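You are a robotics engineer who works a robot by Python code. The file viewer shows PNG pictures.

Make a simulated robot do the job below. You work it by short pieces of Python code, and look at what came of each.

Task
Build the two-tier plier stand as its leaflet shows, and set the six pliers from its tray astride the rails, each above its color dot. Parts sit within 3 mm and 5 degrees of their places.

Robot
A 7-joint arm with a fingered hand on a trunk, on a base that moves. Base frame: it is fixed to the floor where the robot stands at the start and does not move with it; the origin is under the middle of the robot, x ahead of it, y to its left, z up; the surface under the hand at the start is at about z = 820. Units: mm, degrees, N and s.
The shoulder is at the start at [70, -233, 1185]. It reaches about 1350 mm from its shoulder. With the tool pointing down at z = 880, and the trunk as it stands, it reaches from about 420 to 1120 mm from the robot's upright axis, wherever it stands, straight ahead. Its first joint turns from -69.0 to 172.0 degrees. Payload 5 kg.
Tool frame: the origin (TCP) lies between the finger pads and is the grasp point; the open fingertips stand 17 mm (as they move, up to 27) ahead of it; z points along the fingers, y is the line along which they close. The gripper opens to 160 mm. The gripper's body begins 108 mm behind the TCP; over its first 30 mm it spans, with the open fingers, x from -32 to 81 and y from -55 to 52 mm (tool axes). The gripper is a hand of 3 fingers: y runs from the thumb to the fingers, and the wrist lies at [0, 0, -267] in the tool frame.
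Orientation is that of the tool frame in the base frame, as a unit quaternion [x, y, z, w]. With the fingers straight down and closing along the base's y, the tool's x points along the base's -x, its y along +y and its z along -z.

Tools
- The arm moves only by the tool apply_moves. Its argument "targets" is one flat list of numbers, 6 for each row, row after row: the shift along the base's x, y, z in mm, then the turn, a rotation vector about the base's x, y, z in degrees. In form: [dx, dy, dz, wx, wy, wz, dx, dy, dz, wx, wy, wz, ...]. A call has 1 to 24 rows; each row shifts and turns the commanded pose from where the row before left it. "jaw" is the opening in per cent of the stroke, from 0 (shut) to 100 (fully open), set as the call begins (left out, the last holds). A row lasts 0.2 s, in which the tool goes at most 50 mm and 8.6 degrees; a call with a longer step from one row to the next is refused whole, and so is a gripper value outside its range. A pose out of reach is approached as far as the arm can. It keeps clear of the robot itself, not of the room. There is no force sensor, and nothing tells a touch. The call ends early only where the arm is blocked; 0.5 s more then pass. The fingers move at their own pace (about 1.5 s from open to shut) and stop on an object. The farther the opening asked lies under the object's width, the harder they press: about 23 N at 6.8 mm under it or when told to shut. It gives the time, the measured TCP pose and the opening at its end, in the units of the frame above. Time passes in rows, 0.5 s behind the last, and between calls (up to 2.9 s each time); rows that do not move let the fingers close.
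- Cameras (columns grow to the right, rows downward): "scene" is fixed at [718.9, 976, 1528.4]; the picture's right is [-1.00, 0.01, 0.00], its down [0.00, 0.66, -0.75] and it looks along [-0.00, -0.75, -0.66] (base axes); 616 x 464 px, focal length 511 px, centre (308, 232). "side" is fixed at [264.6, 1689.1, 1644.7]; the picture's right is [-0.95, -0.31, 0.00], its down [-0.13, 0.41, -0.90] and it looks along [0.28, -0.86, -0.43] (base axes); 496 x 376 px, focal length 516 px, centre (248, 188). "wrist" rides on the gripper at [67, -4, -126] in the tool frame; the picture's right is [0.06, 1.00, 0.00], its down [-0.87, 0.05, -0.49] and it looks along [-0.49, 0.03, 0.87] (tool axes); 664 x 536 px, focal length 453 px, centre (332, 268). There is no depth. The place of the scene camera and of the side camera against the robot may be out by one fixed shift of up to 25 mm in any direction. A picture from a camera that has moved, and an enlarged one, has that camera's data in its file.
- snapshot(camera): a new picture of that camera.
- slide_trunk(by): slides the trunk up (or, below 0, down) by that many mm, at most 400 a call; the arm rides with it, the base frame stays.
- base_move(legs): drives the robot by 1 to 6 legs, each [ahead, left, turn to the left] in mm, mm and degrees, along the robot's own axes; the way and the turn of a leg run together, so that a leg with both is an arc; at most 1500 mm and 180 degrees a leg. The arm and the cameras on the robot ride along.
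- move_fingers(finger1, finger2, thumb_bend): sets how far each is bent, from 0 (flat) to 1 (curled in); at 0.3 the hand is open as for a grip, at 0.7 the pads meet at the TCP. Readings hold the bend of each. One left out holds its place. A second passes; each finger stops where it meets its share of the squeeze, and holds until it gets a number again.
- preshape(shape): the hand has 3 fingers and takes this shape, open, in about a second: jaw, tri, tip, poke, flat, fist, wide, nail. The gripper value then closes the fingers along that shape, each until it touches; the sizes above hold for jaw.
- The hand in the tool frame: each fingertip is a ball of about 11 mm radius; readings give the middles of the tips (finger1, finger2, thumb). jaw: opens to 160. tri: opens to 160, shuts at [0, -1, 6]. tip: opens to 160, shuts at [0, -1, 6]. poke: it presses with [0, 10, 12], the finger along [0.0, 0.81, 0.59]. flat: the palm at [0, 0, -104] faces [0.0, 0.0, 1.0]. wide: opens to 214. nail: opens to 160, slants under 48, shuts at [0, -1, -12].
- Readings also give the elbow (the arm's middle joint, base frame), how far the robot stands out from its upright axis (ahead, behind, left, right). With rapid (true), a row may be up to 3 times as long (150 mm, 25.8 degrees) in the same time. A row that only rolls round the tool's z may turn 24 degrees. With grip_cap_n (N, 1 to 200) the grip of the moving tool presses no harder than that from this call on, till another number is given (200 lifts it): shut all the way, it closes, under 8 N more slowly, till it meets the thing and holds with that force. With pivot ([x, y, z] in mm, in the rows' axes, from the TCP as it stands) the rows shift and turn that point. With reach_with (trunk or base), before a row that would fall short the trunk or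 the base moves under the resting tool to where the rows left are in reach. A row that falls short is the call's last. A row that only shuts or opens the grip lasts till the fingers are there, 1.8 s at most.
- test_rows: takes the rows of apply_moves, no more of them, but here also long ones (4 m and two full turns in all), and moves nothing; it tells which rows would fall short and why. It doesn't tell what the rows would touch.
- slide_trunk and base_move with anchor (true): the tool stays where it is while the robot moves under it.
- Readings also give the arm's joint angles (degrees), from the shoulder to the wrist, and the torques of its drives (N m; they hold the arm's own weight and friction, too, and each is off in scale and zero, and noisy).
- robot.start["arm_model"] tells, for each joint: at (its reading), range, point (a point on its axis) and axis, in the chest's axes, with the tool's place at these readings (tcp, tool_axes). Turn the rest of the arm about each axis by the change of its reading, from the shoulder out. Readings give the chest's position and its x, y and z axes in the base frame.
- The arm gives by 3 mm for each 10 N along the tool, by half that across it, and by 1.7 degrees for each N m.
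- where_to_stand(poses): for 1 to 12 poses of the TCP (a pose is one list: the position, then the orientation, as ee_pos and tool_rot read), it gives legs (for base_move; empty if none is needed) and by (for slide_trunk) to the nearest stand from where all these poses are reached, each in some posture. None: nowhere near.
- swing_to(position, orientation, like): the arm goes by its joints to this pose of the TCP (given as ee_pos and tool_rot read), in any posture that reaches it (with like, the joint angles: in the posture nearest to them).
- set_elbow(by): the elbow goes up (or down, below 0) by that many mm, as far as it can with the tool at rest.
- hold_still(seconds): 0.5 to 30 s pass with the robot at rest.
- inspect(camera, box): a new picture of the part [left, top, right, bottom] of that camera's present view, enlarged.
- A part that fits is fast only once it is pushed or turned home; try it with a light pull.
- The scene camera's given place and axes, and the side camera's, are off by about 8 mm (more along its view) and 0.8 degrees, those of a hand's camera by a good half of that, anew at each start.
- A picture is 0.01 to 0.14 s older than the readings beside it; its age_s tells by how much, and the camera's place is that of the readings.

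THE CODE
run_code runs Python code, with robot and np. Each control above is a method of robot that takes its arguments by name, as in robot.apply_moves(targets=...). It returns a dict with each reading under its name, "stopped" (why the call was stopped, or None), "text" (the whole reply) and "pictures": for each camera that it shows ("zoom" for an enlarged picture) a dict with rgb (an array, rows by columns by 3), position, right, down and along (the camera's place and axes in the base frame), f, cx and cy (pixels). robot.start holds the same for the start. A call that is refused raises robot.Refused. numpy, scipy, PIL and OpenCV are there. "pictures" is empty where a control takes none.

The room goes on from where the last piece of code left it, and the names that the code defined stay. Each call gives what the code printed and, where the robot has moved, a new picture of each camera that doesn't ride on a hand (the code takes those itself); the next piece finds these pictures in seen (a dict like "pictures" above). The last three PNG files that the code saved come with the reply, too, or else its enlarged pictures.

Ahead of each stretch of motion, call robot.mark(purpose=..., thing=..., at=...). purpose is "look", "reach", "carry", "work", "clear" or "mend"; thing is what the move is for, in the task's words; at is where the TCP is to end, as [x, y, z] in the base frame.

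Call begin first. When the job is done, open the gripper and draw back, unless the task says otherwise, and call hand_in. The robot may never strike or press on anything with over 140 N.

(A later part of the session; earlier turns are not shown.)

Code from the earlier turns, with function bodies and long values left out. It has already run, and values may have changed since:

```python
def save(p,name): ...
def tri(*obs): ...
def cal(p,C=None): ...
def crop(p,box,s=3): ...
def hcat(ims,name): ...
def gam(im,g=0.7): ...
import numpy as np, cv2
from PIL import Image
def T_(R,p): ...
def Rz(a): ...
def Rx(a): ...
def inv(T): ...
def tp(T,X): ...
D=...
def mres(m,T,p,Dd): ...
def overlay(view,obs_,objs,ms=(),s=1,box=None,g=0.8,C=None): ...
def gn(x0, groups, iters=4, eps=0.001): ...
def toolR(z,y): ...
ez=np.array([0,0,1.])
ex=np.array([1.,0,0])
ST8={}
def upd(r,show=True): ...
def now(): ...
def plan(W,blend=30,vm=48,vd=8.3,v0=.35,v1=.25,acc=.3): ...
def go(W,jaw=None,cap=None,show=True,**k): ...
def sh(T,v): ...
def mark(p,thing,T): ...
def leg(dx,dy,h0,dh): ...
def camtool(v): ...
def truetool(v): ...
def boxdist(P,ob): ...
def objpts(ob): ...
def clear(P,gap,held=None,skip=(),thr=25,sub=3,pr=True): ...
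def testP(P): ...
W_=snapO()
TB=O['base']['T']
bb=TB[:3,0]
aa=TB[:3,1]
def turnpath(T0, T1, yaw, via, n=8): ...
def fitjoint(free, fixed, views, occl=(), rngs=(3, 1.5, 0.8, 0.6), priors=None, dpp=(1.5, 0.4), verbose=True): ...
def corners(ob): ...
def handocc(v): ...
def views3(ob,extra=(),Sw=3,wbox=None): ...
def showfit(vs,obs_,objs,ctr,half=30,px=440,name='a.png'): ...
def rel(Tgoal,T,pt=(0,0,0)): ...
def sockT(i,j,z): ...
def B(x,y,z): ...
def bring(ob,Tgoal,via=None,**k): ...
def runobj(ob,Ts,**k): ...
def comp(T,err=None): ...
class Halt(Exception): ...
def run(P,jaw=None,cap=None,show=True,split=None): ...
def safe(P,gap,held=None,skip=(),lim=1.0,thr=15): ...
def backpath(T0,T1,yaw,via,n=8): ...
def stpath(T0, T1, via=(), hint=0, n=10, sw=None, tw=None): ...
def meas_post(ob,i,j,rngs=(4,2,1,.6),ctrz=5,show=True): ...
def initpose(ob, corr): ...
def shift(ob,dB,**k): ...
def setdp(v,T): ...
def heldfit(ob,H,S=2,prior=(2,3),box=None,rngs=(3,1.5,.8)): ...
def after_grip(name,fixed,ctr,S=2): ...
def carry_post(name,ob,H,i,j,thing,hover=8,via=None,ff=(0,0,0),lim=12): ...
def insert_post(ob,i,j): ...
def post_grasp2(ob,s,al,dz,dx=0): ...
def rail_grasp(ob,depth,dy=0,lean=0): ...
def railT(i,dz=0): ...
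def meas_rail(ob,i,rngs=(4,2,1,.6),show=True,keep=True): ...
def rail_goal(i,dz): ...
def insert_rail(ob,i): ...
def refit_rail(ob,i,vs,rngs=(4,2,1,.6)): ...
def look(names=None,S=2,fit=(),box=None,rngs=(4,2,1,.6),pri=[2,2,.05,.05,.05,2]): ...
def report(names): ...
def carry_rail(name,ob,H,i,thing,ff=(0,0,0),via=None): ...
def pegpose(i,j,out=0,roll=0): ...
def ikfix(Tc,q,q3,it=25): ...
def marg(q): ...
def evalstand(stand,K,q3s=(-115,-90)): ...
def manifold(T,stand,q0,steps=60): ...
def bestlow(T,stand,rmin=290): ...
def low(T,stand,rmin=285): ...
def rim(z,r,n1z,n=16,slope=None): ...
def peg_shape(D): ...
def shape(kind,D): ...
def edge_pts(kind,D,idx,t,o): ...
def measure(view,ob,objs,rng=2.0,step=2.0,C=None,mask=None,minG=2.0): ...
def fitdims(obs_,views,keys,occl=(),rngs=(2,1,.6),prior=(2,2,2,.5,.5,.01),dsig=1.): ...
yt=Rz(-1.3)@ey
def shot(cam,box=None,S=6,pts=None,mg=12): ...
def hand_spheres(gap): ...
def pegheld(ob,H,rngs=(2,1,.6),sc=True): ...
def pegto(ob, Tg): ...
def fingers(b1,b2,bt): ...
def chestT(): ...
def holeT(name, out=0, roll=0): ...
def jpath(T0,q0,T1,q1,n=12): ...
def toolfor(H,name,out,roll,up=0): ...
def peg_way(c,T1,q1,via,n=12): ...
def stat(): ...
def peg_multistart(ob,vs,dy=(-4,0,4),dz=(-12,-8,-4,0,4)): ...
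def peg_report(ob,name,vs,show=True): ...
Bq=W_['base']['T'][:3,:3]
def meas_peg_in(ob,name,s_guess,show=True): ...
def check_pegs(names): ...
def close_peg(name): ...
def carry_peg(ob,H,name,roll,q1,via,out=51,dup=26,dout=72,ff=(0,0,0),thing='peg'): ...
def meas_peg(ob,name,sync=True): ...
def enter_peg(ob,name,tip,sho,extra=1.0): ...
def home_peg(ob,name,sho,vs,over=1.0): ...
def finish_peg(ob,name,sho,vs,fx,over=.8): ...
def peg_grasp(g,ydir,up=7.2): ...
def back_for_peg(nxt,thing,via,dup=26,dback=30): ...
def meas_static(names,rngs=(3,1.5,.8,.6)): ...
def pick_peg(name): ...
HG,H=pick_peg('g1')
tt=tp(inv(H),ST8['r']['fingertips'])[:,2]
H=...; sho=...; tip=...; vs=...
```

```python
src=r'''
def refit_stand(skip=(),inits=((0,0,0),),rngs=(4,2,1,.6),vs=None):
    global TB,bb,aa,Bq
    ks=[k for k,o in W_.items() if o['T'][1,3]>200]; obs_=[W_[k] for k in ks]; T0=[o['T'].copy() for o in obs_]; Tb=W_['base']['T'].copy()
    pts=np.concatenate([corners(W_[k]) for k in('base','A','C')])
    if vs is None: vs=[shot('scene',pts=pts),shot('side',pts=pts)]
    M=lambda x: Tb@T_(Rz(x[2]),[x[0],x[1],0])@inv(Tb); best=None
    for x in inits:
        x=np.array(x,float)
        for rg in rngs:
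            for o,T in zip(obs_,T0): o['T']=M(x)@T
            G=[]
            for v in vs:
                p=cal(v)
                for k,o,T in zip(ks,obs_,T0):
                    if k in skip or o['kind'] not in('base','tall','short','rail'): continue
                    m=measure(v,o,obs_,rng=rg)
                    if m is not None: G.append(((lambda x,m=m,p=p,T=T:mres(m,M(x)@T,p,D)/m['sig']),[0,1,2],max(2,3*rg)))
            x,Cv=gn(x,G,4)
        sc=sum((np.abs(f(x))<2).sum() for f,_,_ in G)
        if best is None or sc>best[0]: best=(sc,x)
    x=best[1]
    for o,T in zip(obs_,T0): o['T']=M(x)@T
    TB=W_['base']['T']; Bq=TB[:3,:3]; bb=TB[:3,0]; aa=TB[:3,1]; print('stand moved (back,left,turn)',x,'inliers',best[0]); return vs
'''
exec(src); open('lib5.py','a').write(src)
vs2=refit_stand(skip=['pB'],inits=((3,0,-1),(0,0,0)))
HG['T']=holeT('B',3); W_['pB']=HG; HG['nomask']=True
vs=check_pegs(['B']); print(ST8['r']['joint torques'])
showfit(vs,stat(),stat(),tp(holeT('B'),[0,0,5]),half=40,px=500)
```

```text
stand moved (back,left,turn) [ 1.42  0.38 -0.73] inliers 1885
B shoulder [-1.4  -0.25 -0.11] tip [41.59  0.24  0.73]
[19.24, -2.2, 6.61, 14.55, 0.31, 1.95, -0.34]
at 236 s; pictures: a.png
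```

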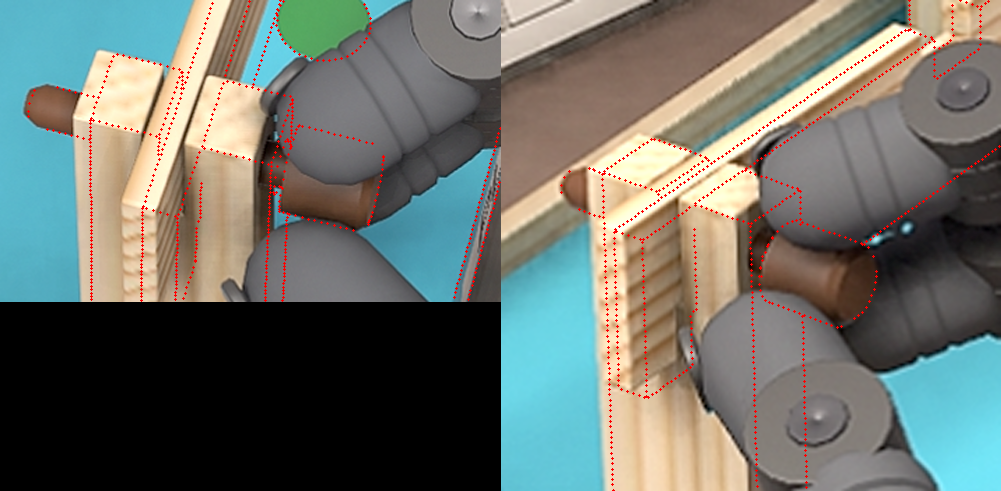

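```python
def poke_peg(name,fx,over=0):
    c=ST8['cmd']; G=holeT(name); R=c[:3,:3]; ft=np.array([fx,20.3,6])
    def at(d): return T_(R,G[:3,3]-bb*(D['ghl']+12.0+d)-ez*.8-R@ft)
    b1=sh(c,-bb*(np.dot(c[:3,3]-at(8.5)[:3,3],bb)))
    P=[c,sh(c,-bb*.5)]+plan([sh(c,-bb*.5),b1,at(8.5)],blend=6,vm=10,v0=.4,v1=.8)[1:]+[at(5),at(2.5),at(.8),at(-over)]
    safe(P[2:],19,skip=['p'+name],lim=0); mark('work','peg',P[-1]); run(P,jaw=12)
    W_['p'+name]=dict(kind='peg',T=holeT(name,0),ctr=[0,0,0],nomask=True)
    vs=check_pegs([name]); showfit(vs,stat(),stat(),tp(holeT(name),[0,0,5]),half=40,px=400)
poke_peg('B',-15,over=0)
```

```text
clear 9 {'B': (6.7, 0.0, [15, 20, 6]), 'R2': (14.0, 0.0, [-15, 20, 6])}
every row is in reach
t 238.9 ee [669.3, 619.4, 950.6] gap 19.0 q [3, 12, -48, 99, 66, -8, 68] elbow [48, 399, 944] stop None
  rows 11 off [-0.14  2.62  0.29] [-0.12  0.27 -0.29] tq [18.13, -2.76, 5.42, 15.26, 0.3, 2.16, -0.33]
B shoulder [ 2.57 -0.25 -0.25] tip [45.57 -0.33  0.38]
at 239 s; pictures: scene, side, a.png
```

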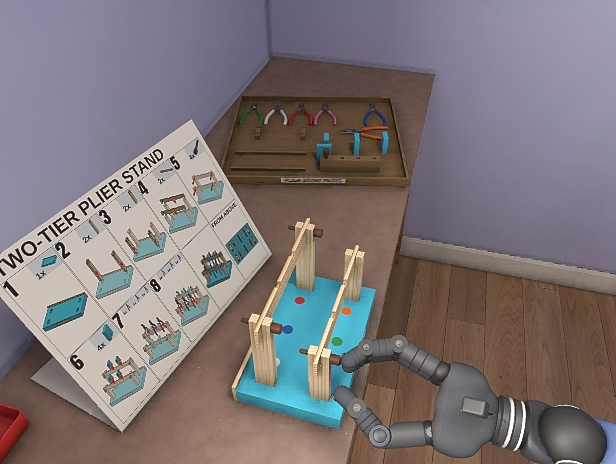

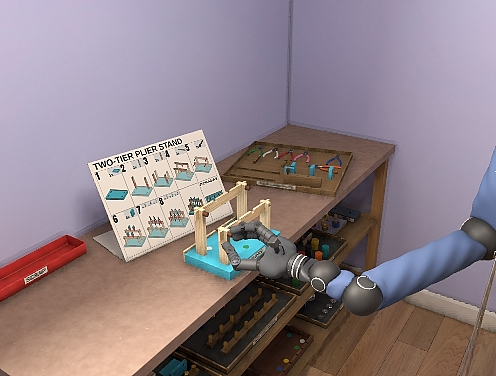

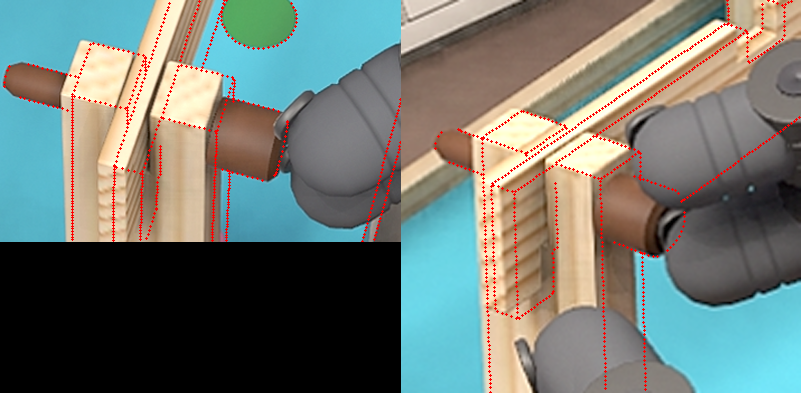

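```python
def back_for_peg(nxt,thing,via,dup=26,dback=30,jaw2=None):
    GP=peg_grasp(W_[nxt],yt); c=ST8['cmd']; c1=sh(c,-bb*14); up=sh(c,-bb*dback+ez*dup)
    Wp=[c,c1]+peg_way(up,sh(GP,[0,0,60]),[70,68,-90,66,-70,0,3],via)+[sh(GP,[0,0,22])]
    P=plan(Wp,blend=[6,15]+[0]*11+[15],v0=.25); safe(P,19,lim=-1); o=clear(P[4:-2],19,thr=40); assert min([v[0] for v in o.values()]+[99])>12
    mark('clear',thing,up); k=max(3,len(P)-25)
    run(P[:k+1],show=False)
    mark('reach','peg',GP); run(P[k:],jaw=jaw2)
    return look(S=3,box=[100,0,560,450],fit=[nxt],pri=[1,1,.05,.05,.05,.01])
v=back_for_peg('g0','peg in the front left post',[[560,480,1040],[620,60,1040]],jaw2=9.3)
vs2=refit_stand(); vs2=meas_static(['A','C','B','Dp','R1','R2']); report(['A','C','B','Dp','R1','R2'])
vs=check_pegs(['A','C','B']); print(ST8['r']['fingertips'])
showfit(vs,stat(),stat(),tp(holeT('B'),[0,0,10]),half=40,px=300,name='b.png')
Image.fromarray(overlay(v,[o for o in W_.values() if o['kind']],list(W_.values()),s=.4)).save('a.png')
```

```text
joints [  1.  12. -48. 104.  67.  -8.  64.] [ 75.  63. -92.  60. -74.   2.   0.]
clear 27 {'pB': (3.9, 0.0, [-15, 20, 6]), 'g0': (10.5, 27.0, [-15, 20, 6])}
every row is in reach
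clear 21 {'Dp': (39.8, 8.3, [0, -22, 5])}
t 246.1 ee [683.9, -42.5, 905.9] gap 14.6 q [59, 62, -66, 58, -78, -10, -5] elbow [262, 14, 1360] stop None
  rows 24 off [-0.32  1.78  0.66] [ 0.57 -0.69  0.15] tq [38.31, 21.15, 15.11, -0.55, -0.03, 0.48, -0.26]
[[ 0.03 -0.06  0.01 -0.01  0.    0.    0.09  0.06  0.05  0.05  0.05  0.01]
 [ 0.21 -0.22  1.54 -0.02  0.18 -0.05  0.29  0.2   0.17  0.06  0.07  0.05]]
[('wr', 'peg', 21, 0.05), ('wr', 'div', 103, 0.05), ('wr', 'div', 85, 0.06)]
true-cmd [0.15 1.6  0.21] [ 0.37 -0.38  0.33]
stand moved (back,left,turn) [ 0.03  0.01 -0.01] inliers 2238
[[-0.   -0.   -0.   -0.    0.   -0.    0.03  0.04  0.02  0.01  0.01  0.02]]
[('sc', 'base', 352, 0.06), ('si', 'base', 327, 0.06)]
A from its place (back,left,up): [-0.18  0.32  0.1 ] turn [-0.01 -0.02  0.13]
C from its place (back,left,up): [-0.17  0.22  0.08] turn [-0.34 -0.15  0.31]
B from its place (back,left,up): [-0.16 -0.04 -0.13] turn [ 0.17  0.04 -0.02]
Dp from its place (back,left,up): [-0.34  0.31  0.23] turn [-0.14 -0.02  0.02]
R1 from its place (back,left,up): [-0.32  0.25  0.45] turn [-0.04 -0.11  0.12]
R2 from its place (back,left,up): [-0.15  0.5   0.47] turn [-0.03 -0.24 -0.16]
A shoulder [ 0.2  -0.13 -0.86] tip [43.2  -0.14 -0.4 ]
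C shoulder [ 0.33 -0.43 -0.72] tip [43.32  0.33  0.04]
B shoulder [ 0.09 -0.19 -0.51] tip [43.09 -0.1  -0.44]
[[14.6, 18.2, 5.8], [-15.1, 16.7, 6.2], [0.0, -18.9, 5.2]]
at 246 s; pictures: scene, side, b.png, a.png
```

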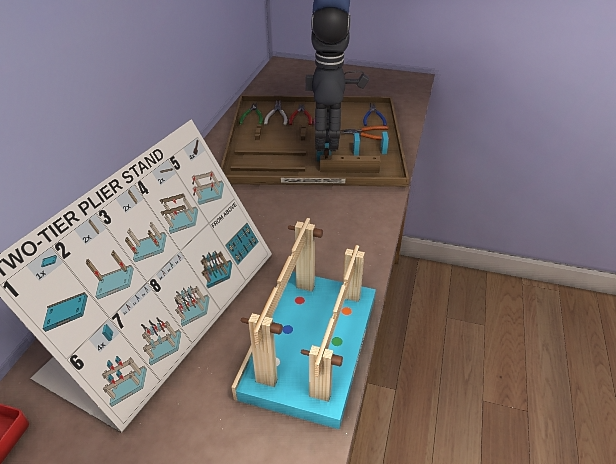

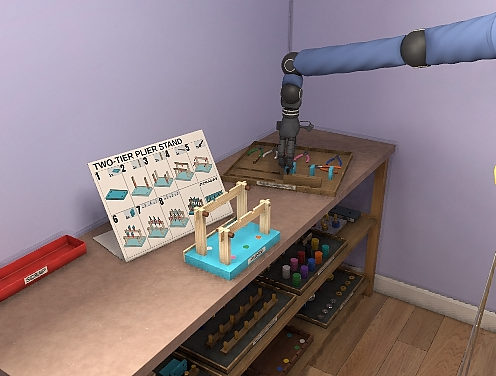

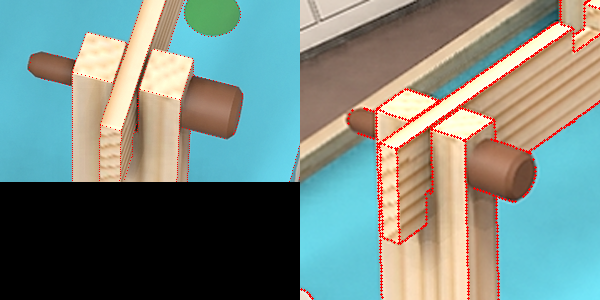

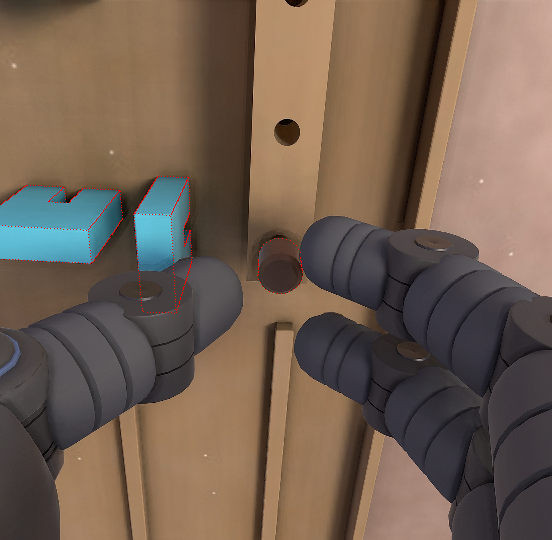

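```python
def pick_peg(name,gap=19):
    g=W_[name]; GP=peg_grasp(g,yt)
    P=plan([ST8['cmd'],sh(GP,[0,0,12]),GP],blend=5,vm=10,v0=.5,v1=.3); safe(P,gap,lim=-.5); run(P,show=False)
    v=look(S=3,box=[100,0,560,450],rngs=(3,1.5,.8,.6)); e=GP[:3,3]-ST8['cmd'][:3,3]
    if abs(e[0])>1 or abs(e[1])>1.0 or abs(e[2])>1: go([GP],vm=4,show=False)
    return close_peg(name)
HG,H=pick_peg('g0',15)
H=carry_peg(HG,H,'Dp',-24,[0,40,-50,115,60,-15,65],[[640,40,1010],[550,300,1000]],ff=(-1.5,2.3,0),out=52,dout=68,dup=14)
tip,sho,H,vs=meas_peg(HG,'Dp')
```

```text
clear 5 {'g0': (2.7, 5.0, [15, 18, 6]), 'd2': (2.5, 5.0, [0, -20, 5]), 'holder': (6.7, 5.0, [15, 18, 6])}
every row is in reach
[[-0.39 -0.5   1.3   0.11  0.08  0.02  0.17  0.13  0.09  0.04  0.06  0.04]]
[('wr', 'div', 94, 0.04), ('wr', 'div', 60, 0.05), ('wr', 'div', 10, 0.06), ('wr', 'peg', 32, 0.08)]
true-cmd [-0.67 -0.47  0.89] [-0.01  0.17 -0.2 ]
  tips [[15.1, 12.6, 6.3], [-15.4, 13.5, 6.6], [-0.2, -14.1, 5.1]] [0.69, 0.69, 0.69] None
  tips [[14.6, 11.1, 5.9], [-15.5, 13.7, 7.9], [-0.6, -11.6, 5.4]]
[[14.4, 13.0, 6.6], [-14.2, 11.0, 6.6], [0.4, -15.5, 3.1]]
[[-2.65 -0.23 -1.16 -2.13  0.8  -1.92  0.06  0.29  0.18  0.18  0.27  2.91]
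 [-0.06  1.88 -0.78  0.33  0.08  0.08  0.44  0.44  0.53  0.13  0.13  0.15]]
[('sc', 'peg', 40, 0.28), ('si', 'peg', 35, 0.31), ('wr', 'peg', 22, 0.12)]
in hand: shoulder [ 1.07  3.35 13.1 ] axis [ 0.7  -2.34]
tips on peg [-13.5   -9.26  -6.73  15.12  -7.51  -7.     0.72  19.24  -9.23]
joints [ 65.  63. -72.  59. -81.  -8.  -3.] [ -8.  32. -46. 114.  72. -13.  75.]
clear 25 {'held-holder': (13.2, 0.0), 'held-Dp': (14.1, 25.0)}
every row is in reach
clear 20 {'held-R2': (33.4, 18.0), 'held-Dp': (25.9, 19.7)}
t 257.8 ee [573.2, 419.7, 943.9] gap 14.3 q [-7, 31, -45, 112, 70, -13, 76] elbow [-41, 217, 1004] stop None
  rows 25 off [-0.28  2.54 -1.7 ] [ 0.19  0.34 -0.17] tq [12.47, 10.5, 7.17, 13.92, 0.91, 2.32, -0.3]
inliers 16
true-cmd [ 1.7   0.11 -0.65]
  tip (in,left,up) [-9.84  8.26 -6.29] shoulder [-51.89   1.43  -0.46] | in hand [-0.82  3.43 13.75] [ -2.08 -13.78] tips on peg [-9.65 -8.8  -5.89]
at 258 s; pictures: scene, side, a.png
```

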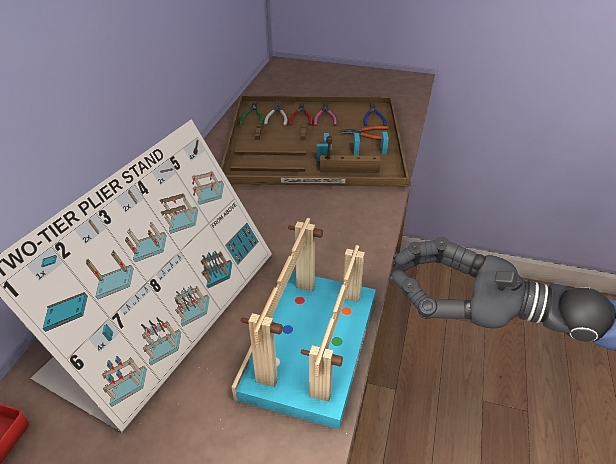

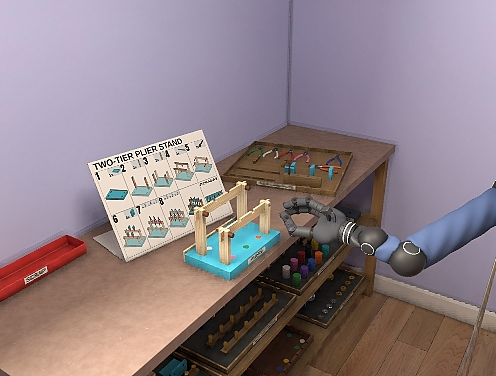

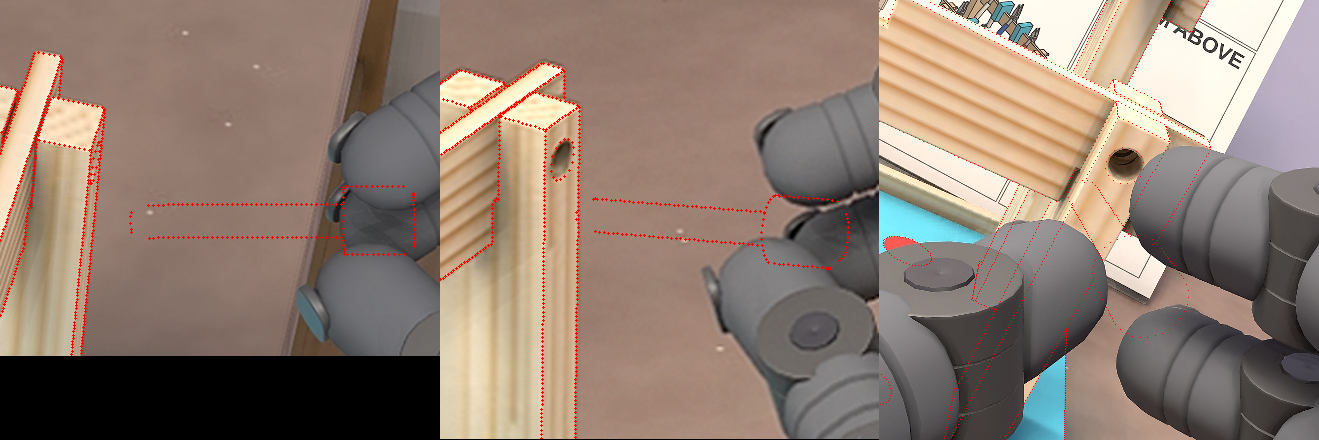

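```python
print(ST8['r']['fingertips'])
a=shot('scene',[300,120,370,180]); b=shot('side',[270,150,320,190])
hcat([gam(crop(a,[0,0,420,360],2)['rgb']),gam(crop(b,[0,0,300,240],2.5)['rgb'])],'a.png')
```

```text
[[15.7, 12.6, 6.7], [-15.6, 11.8, 6.2], [0.2, -12.4, 3.8]]
at 258 s; pictures: a.png
```

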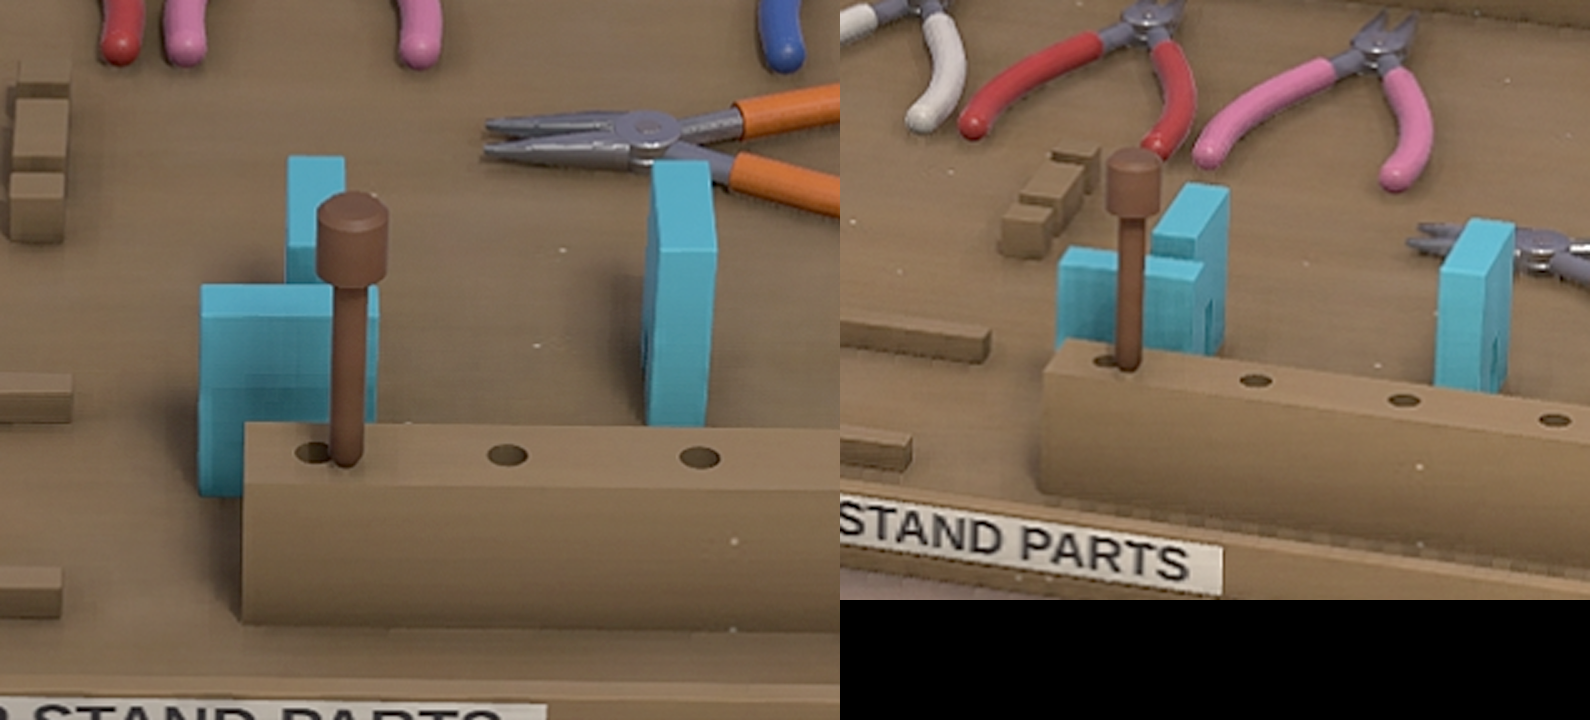

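```python
ca=crop(a,[0,0,420,360],2); cb=crop(b,[0,0,300,240],2.5)
top=tri((cal(ca),353,205),(cal(cb),1134-840,157))[0]; print(top)
g=dict(kind='peg',T=T_(Rx(180),top-ez*14),ctr=[0,0,0],nomask=True); W_['g0']=g
fitjoint([g],[],[a,b],rngs=(2,1,.6),priors=[[2,2,2,1,1,.01]]); print(g['T'][:3,3],g['T'][:3,2],tp(g['T'],[0,0,43]))
g['T']=T_(Rx(180),g['T'][:3,3]); g['keep']=lambda X:X[:,2]<99
GP=peg_grasp(g,yt,up=6.3); c=ST8['cmd']
Wp=[c]+peg_way(sh(c,-bb*10+ez*10),sh(GP,[0,0,65]),[70,68,-90,66,-70,0,3],[[560,300,1020],[660,20,1040]])+[sh(GP,[0,0,32])]
P=plan(Wp,blend=[6]+[0]*11+[15],v0=.3,v1=.2); safe(P,20,lim=8)
mark('mend','peg',GP); run(P,jaw=12.5)
v=look(S=3,box=[100,0,560,450],fit=['g0'],pri=[.5,.5,.1,.05,.05,.01]); print(W_['g0']['T'][:3,3],ST8['r']['fingertips'])
Image.fromarray(overlay(v,[o for o in W_.values() if o['kind']],list(W_.values()),s=.5)).save('a.png')
```

```text
[678.65 -36.24 917.7 ]
[[-0.13  0.13 -0.01  1.12  0.13 -0.    0.03  0.21  0.13  0.31  0.09  0.01]]
[('sc', 'peg', 94, 0.05), ('si', 'peg', 96, 0.08)]
[678.52 -36.11 903.69] [-0.    0.02 -1.  ] [678.42 -35.26 860.7 ]
joints [ -8.  31. -45. 113.  70. -14.  75.] [ 78.  65. -92.  63. -76.   1.   2.]
clear 27 {}
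every row is in reach
t 264.2 ee [677.9, -41.2, 948.4] gap 21.0 q [66, 64, -74, 63, -80, -7, 0] elbow [259, 3, 1394] stop None
  rows 27 off [-0.51 -0.3   0.51] [ 0.01  0.46 -0.19] tq [37.17, 16.89, 15.0, 1.13, 0.13, 0.16, -0.33]
[[-0.04  0.28  0.06 -0.02  0.03 -0.    0.1   0.05  0.1   0.04  0.05  0.01]
 [ 0.6  -0.33  0.13  0.13  0.01 -0.02  0.18  0.19  0.13  0.04  0.04  0.03]]
[('wr', 'peg', 77, 0.07), ('wr', 'div', 121, 0.05), ('wr', 'div', 96, 0.07), ('wr', 'div', 34, 0.02)]
true-cmd [-1.43  0.57  0.17] [-0.02  0.53 -0.34]
[678.48 -35.83 903.75] [[14.3, 21.9, 6.2], [-15.0, 19.8, 6.2], [-0.1, -21.8, 3.7]]
at 264 s; pictures: scene, side, a.png
```

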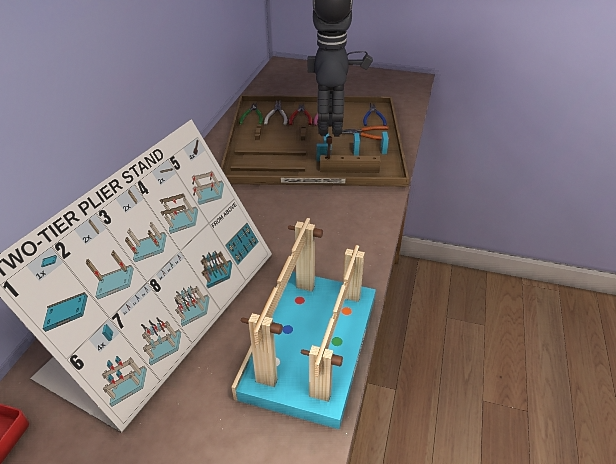

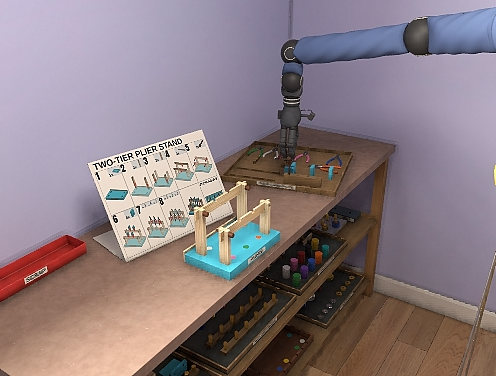

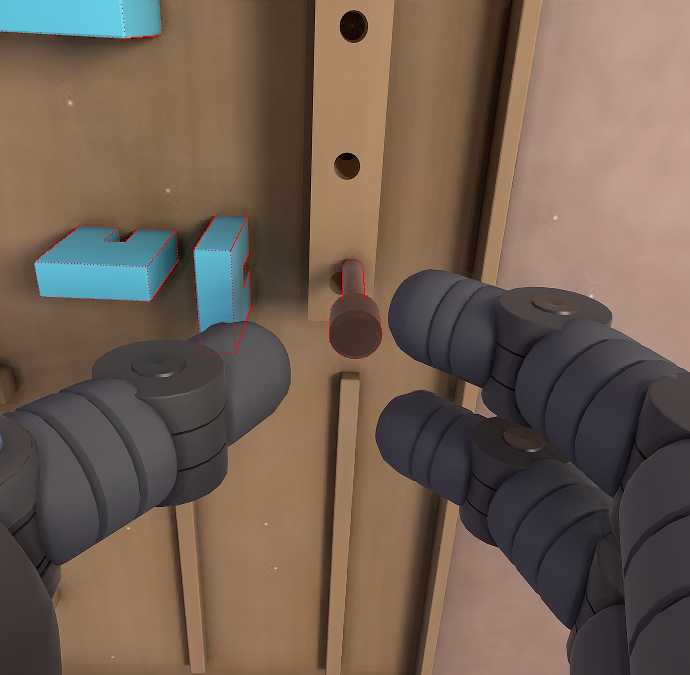

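```python
g=W_['g0']; GP=sh(peg_grasp(g,yt,up=5.8),yt*.7)
P=plan([ST8['cmd'],sh(GP,[0,0,22]),GP],blend=5,vm=9,v0=.5,v1=.3); safe(P,20,lim=2); run(P,show=False)
v=look(S=3,box=[100,0,560,450],rngs=(3,1.5,.8,.6)); e=GP[:3,3]-ST8['cmd'][:3,3]; print(e)
if np.abs(e).max()>1: go([GP],vm=4,show=False)
fingers(.699,.699,.699); r=upd(robot.move_fingers(thumb_bend=.711),False); print('  tips',r['fingertips'])
HG=dict(g,T=g['T'].copy()); HG.pop('keep'); H=inv(ST8['cmd'])@HG['T']; del W_['g0']
H,vs=pegheld(HG,H,rngs=(3,2,1,.6)); print('tips on peg',tp(inv(H),ST8['r']['fingertips']).ravel())
showfit(vs,[HG],[HG],tp(HG['T'],[0,0,18]),half=36,px=330)
```

```text
clear 6 {'g0': (5.0, 6.0, [-15, 21, 6])}
every row is in reach
[[-0.11  0.44  0.04  0.03  0.01 -0.03  0.12  0.09  0.08  0.02  0.03  0.03]]
[('wr', 'div', 109, 0.05), ('wr', 'div', 83, 0.05), ('wr', 'div', 25, 0.02), ('wr', 'peg', 81, 0.09)]
true-cmd [0.08 0.61 0.65] [-0.03  0.07  0.15]
[-0.08 -0.61 -0.65]
  tips [[15.0, 12.7, 6.3], [-14.7, 12.9, 5.7], [-0.1, -15.2, 3.8]] [0.69, 0.69, 0.68] None
  tips [[16.0, 10.1, 6.5], [-14.9, 11.9, 6.2], [0.3, -9.8, 2.7]]
[[ 0.83  2.54  0.3  -8.77  2.41  0.09  0.05  0.21  0.16  0.15  0.26  2.98]
 [ 0.25  0.12 -1.68  0.14 -0.15  0.03  0.42  0.42  0.39  0.13  0.11  0.15]]
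[('sc', 'peg', 64, 0.12), ('si', 'peg', 67, 0.15), ('wr', 'peg', 34, 0.02)]
in hand: shoulder [ 0.32  6.3  10.35] axis [ 2.35 -8.88]
tips on peg [-15.77  -3.53  -3.74  15.11  -4.53  -5.58  -0.6   17.08  -5.05]
at 268 s; pictures: scene, side, a.png
```

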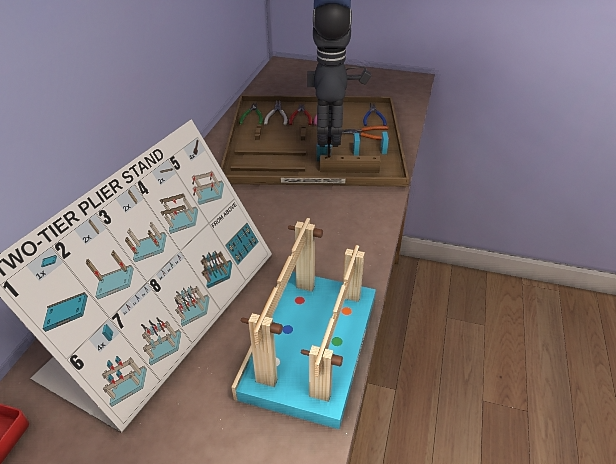

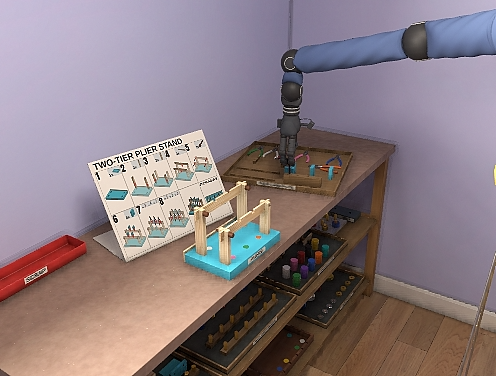

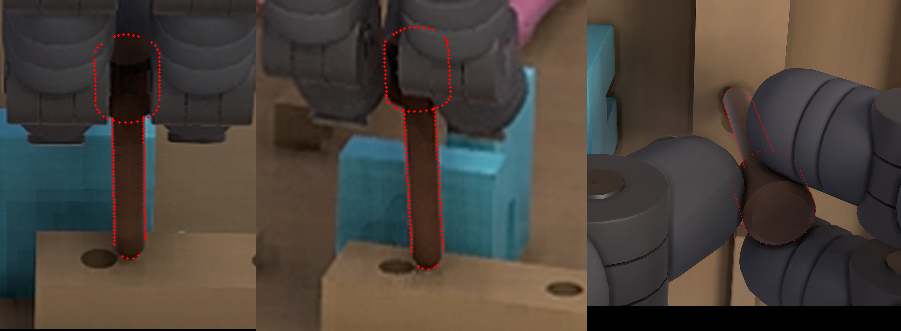

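```python
mark('carry','peg',toolfor(H,'Dp',0,-24))
H0=H.copy(); go([sh(ST8['cmd'],[0,0,16])],vm=12,v0=.5,v1=.8,show=False); print(ST8['r']['fingertips'])
H,vs=pegheld(HG,H,rngs=(3,2,1,.6)); tt=tp(inv(H),ST8['r']['fingertips']); print('tips on peg',tt.ravel())
good=np.median(np.abs(mres(measure(vs[0],HG,[HG],rng=.8),HG['T'],cal(vs[0]),D))); print(good)
showfit(vs,[HG],[HG],tp(HG['T'],[0,0,18]),half=36,px=250,name='b.png')
assert good<.16 and -tt[:2,1].mean()>2.5 and tt[:,2].min()>-9
c=ST8['cmd']; ff=np.array([-1.5,1,0]); T1=sh(toolfor(H,'Dp',62,-24,up=12),ff)
Wp=[c]+peg_way(sh(c,[0,0,10]),T1,[0,40,-50,115,60,-15,65],[[650,60,1010],[570,310,990]])+[sh(toolfor(H,'Dp',51,-24,up=2),ff)]
P=plan(Wp,blend=10,v0=.6); safe(P,2,(HG,H),lim=3); o=clear(P[2:-3],2,(HG,H),thr=40); assert min([v[0] for v in o.values()]+[99])>12
run(P); HG['T']=ST8['cmd']@H
tip,sho,H,vs=meas_peg(HG,'Dp')
```

```text
[[16.0, 10.1, 6.5], [-14.9, 11.9, 6.2], [0.3, -9.8, 2.7]]
[[ 1.33  0.11 -1.6  -0.17 -0.06 -0.81  0.05  0.21  0.15  0.19  0.47  2.87]
 [ 0.1   0.64 -1.44  0.18 -0.22  0.07  0.43  0.41  0.4   0.12  0.11  0.15]]
[('sc', 'peg', 65, 0.07), ('si', 'peg', 66, 0.19), ('wr', 'peg', 29, 0.02)]
in hand: shoulder [0.88 5.7  9.37] axis [ 2.75 -9.12]
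tips on peg [-15.24  -4.04  -2.81  15.62  -5.45  -4.87   0.21  16.37  -4.14]
0.06559181650759234
joints [ 65.  64. -75.  62. -79.  -6.  -1.] [ -6.  26. -45. 111.  77. -12.  71.]
clear 26 {'held-Dp': (12.7, 26.0)}
every row is in reach
clear 21 {'held-R2': (24.2, 18.7), 'held-Dp': (17.9, 20.7)}
t 274.8 ee [581.2, 417.0, 944.0] gap 11.2 q [-5, 26, -45, 109, 76, -12, 73] elbow [-21, 259, 984] stop None
  rows 26 off [ 1.46 -0.27 -0.7 ] [ 0.2   0.02 -0.41] tq [12.8, 8.75, 5.5, 12.84, 0.76, 2.54, -0.14]
inliers 143
true-cmd [ 2.51 -1.67 -0.15]
  tip (in,left,up) [-4.68 -1.55  0.75] shoulder [-47.68  -1.06   1.12] | in hand [ 0.09  5.67 11.62] [ 2.34 -8.83] tips on peg [-6.53 -6.93 -6.42]
at 275 s; pictures: scene, side, b.png, a.png
```

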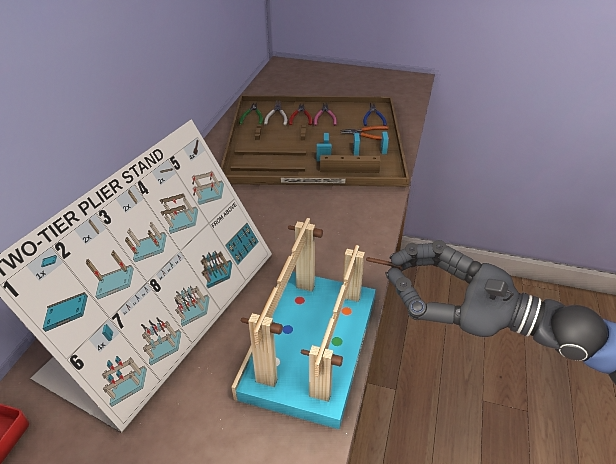

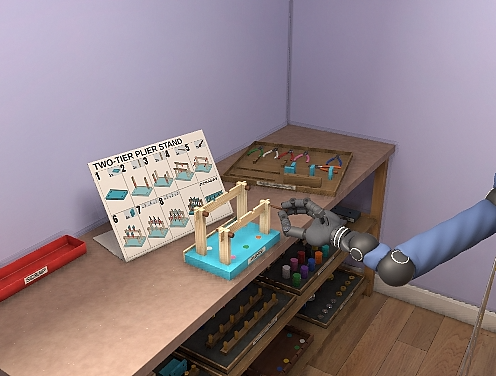

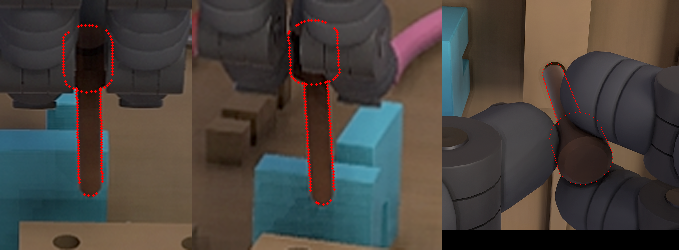

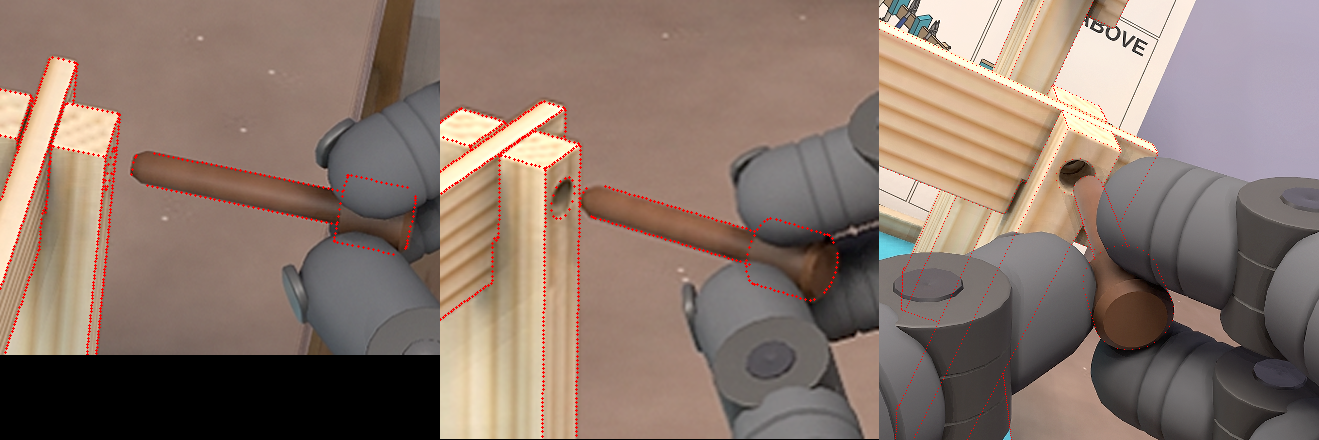

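```python
tip,sho,H,vs=enter_peg(HG,'Dp',tip,sho,extra=.2)
assert tip[0]>14
ST8['cmd']=truetool(vs[2]); c=ST8['cmd']
P=[c]+[sh(c,Bq@(np.array(w)-sho)) for w in[(sho[0]+3,0,0),(-14,0,0),(-10.5,0,0),(-9.5,0,0)]]; safe(P,2,lim=2); run(P,show=False)
def poke_peg(name,fx,over=0,d0=12.5):
    c=ST8['cmd']; G=holeT(name); R=c[:3,:3]; ft=np.array([fx,20.3,6])
    def at(d): return T_(R,G[:3,3]-bb*(D['ghl']+14.0+d)-ez*.8-R@ft)
    b1=sh(c,-bb*(np.dot(c[:3,3]-at(d0)[:3,3],bb)))
    P=[c,c]+plan([c,b1,at(d0)],blend=6,vm=10,v0=.4,v1=.8)[1:]+[at(8),at(4),at(1.5),at(-over)]
    safe(P[2:],19,skip=['p'+name],lim=0); mark('work','peg',P[-1]); run(P,jaw=12)
    W_['p'+name]=dict(kind='peg',T=holeT(name,0),ctr=[0,0,0],nomask=True)
    vs=check_pegs([name]); showfit(vs,stat(),stat(),tp(holeT(name),[0,0,5]),half=40,px=400)
poke_peg('Dp',-15,over=.3)
```

```text
clear 7 {}
every row is in reach
inliers 61 true-cmd [-0.32  0.35 -0.97]
  tip (in,left,up) [19.77 -5.21 -2.59] shoulder [-22.92  -0.16  -1.71] | in hand [-0.8   5.82 11.16] [-0.82 -3.57] tips on peg [-6.14 -5.25 -6.18]
clear 4 {'Dp': (5.4, 4.0, [15, 12, 6]), 'R2': (13.5, 4.0, [0, -13, 5])}
every row is in reach
clear 9 {'Dp': (11.0, 0.0, [15, 20, 6])}
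every row is in reach
t 282.0 ee [612.6, 427.3, 950.4] gap 20.5 q [-6, 21, -38, 108, 68, -11, 71] elbow [-29, 304, 967] stop None
  rows 11 off [-2.63  1.37 -0.16] [ 0.03 -0.12  0.17] tq [12.43, 6.75, 6.57, 14.65, 0.24, 2.28, -0.47]
Dp shoulder [ 0.05 -0.02 -0.92] tip [43.03 -1.29 -0.7 ]
at 282 s; pictures: scene, side, a.png
```

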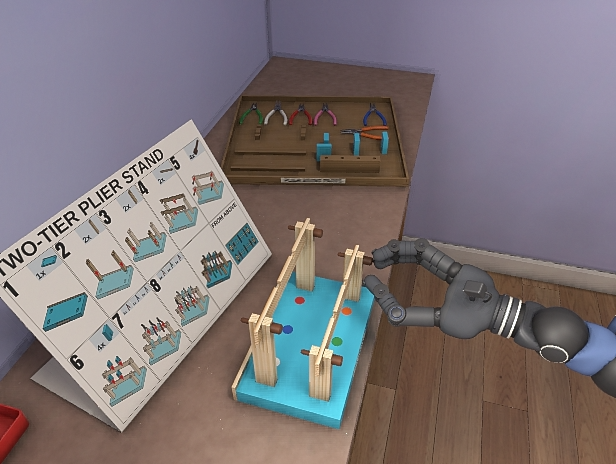

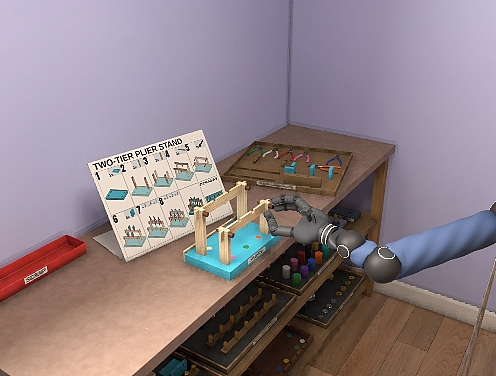

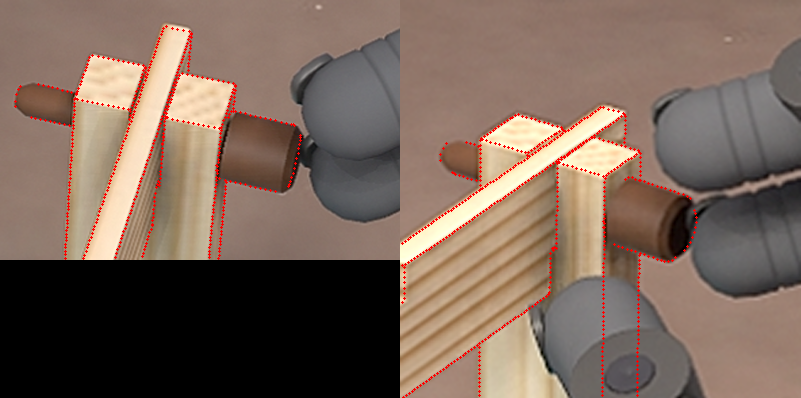

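```python
_hs0=globals().get('_hs0',hand_spheres)
def hand_spheres(gap):
    S,nf=_hs0(gap); y=gap/2+11; N=[]; k=y-32.4
    for x0,sg,yy,zz,ph in((15,1,y,6,np.arctan2(15.6-.18*k,20)),(-15,1,y,6,np.arctan2(15.6-.18*k,20)),(0,-1,-y-1,5,np.arctan2(10.6-.11*k,22))):
        for d in(-3,3,8):
            for dx in(-4,4): N.append([x0+dx,yy+sg*(11.6*np.cos(ph)-d*np.sin(ph)),zz+11.6*np.sin(ph)+d*np.cos(ph),1.2])
    return np.r_[np.array(N),S],nf+len(N)
def div_grasp(ob,ydir,depth=6,dy=0):
    T=ob['T']; y=T[:3,1]*np.sign(T[:3,1]@ydir); R=toolR(-ez,y); return T_(R,tp(T,[0,0,D['dh']-depth])+y*dy-R@np.array([0,-.5,5.5]))
G1=div_grasp(W_['d1'],-ex)
x,y,h=ST8['r']['robot x, y, heading']; new=(20,380,10)
ride=T_(Rz(new[2]),[new[0],new[1],0])@inv(T_(Rz(h),[x,y,0])); pre=inv(ride)@sh(G1,[-20,40,115]); print(pre[:3,3])
c=ST8['cmd']
Wp=[c,sh(c,-bb*14)]+peg_way(sh(c,-bb*30+ez*15),pre,[70,75,-90,100,-68,0,-60],[[530,300,1020]])
P=plan(Wp,blend=[6,15]+[0]*12,v0=.25); safe(P,20,lim=-1); o=clear(P[4:],20,thr=40)
Pr=[T_(Rz(h+(new[2]-h)*s),[x+(new[0]-x)*s,y+(new[1]-y)*s,0])@inv(T_(Rz(h),[x,y,0]))@pre for s in np.linspace(0,1,8)]; assert not clear(Pr,20,thr=50)
mark('clear','peg in the front right post',sh(c,-bb*30+ez*15)); run(P[:4],show=False)
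mark('reach','divider',G1); run(P[3:],jaw=12.5)
L=leg(new[0]-x,new[1]-y,h,new[2]-h); print(L)
r=upd(robot.base_move(legs=[L])); print(r['robot x, y, heading']); ST8['cmd']=now()
vs2=refit_stand(); vs=check_pegs(['A','C','B','Dp'])
r=robot.snapshot(camera='wrist'); save(r['pictures']['wrist'],'a.png')
```

```text
[481.96 166.81 984.44]
joints [ -8.  20. -38. 111.  69. -10.  68.] [ 75.  79. -92. 113. -75.  -9. -47.]
clear 33 {'Dp': (13.5, 0.0, [-11, 24, 20]), 'pDp': (0.2, 0.0, [-11, 24, 20])}
every row is in reach
clear 29 {'pDp': (33.6, 2.0, [-4, -28, 18])}
clear 7 {}
t 290.9 ee [480.3, 168.2, 985.0] gap 21.2 q [40, 77, -51, 113, -84, -13, -47] elbow [120, -53, 1399] stop None
  rows 30 off [-1.66  1.39  0.56] [0.09 0.07 0.17] tq [24.54, 29.91, 17.39, 1.65, 0.21, 0.57, -0.14]
[72.48373745318997, -343.2676009213028, 8.3]
t 294.6 ee [659.5, -78.5, 984.4] gap 21.2 q [40, 77, -51, 113, -84, -13, -47] elbow [334, -347, 1395] stop None
[18.7, 381.3, 10.1]
stand moved (back,left,turn) [ 0.02 -0.01  0.02] inliers 2413
A shoulder [ 0.22 -0.13 -0.85] tip [43.22 -0.12 -0.38]
C shoulder [ 0.26 -0.37 -0.67] tip [43.24  0.33  0.05]
B shoulder [-0.03 -0.25 -0.47] tip [42.97 -0.08 -0.29]
Dp shoulder [-0.23 -0.   -0.86] tip [42.76 -0.86 -0.38]
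at 295 s; pictures: scene, side, a.png
```

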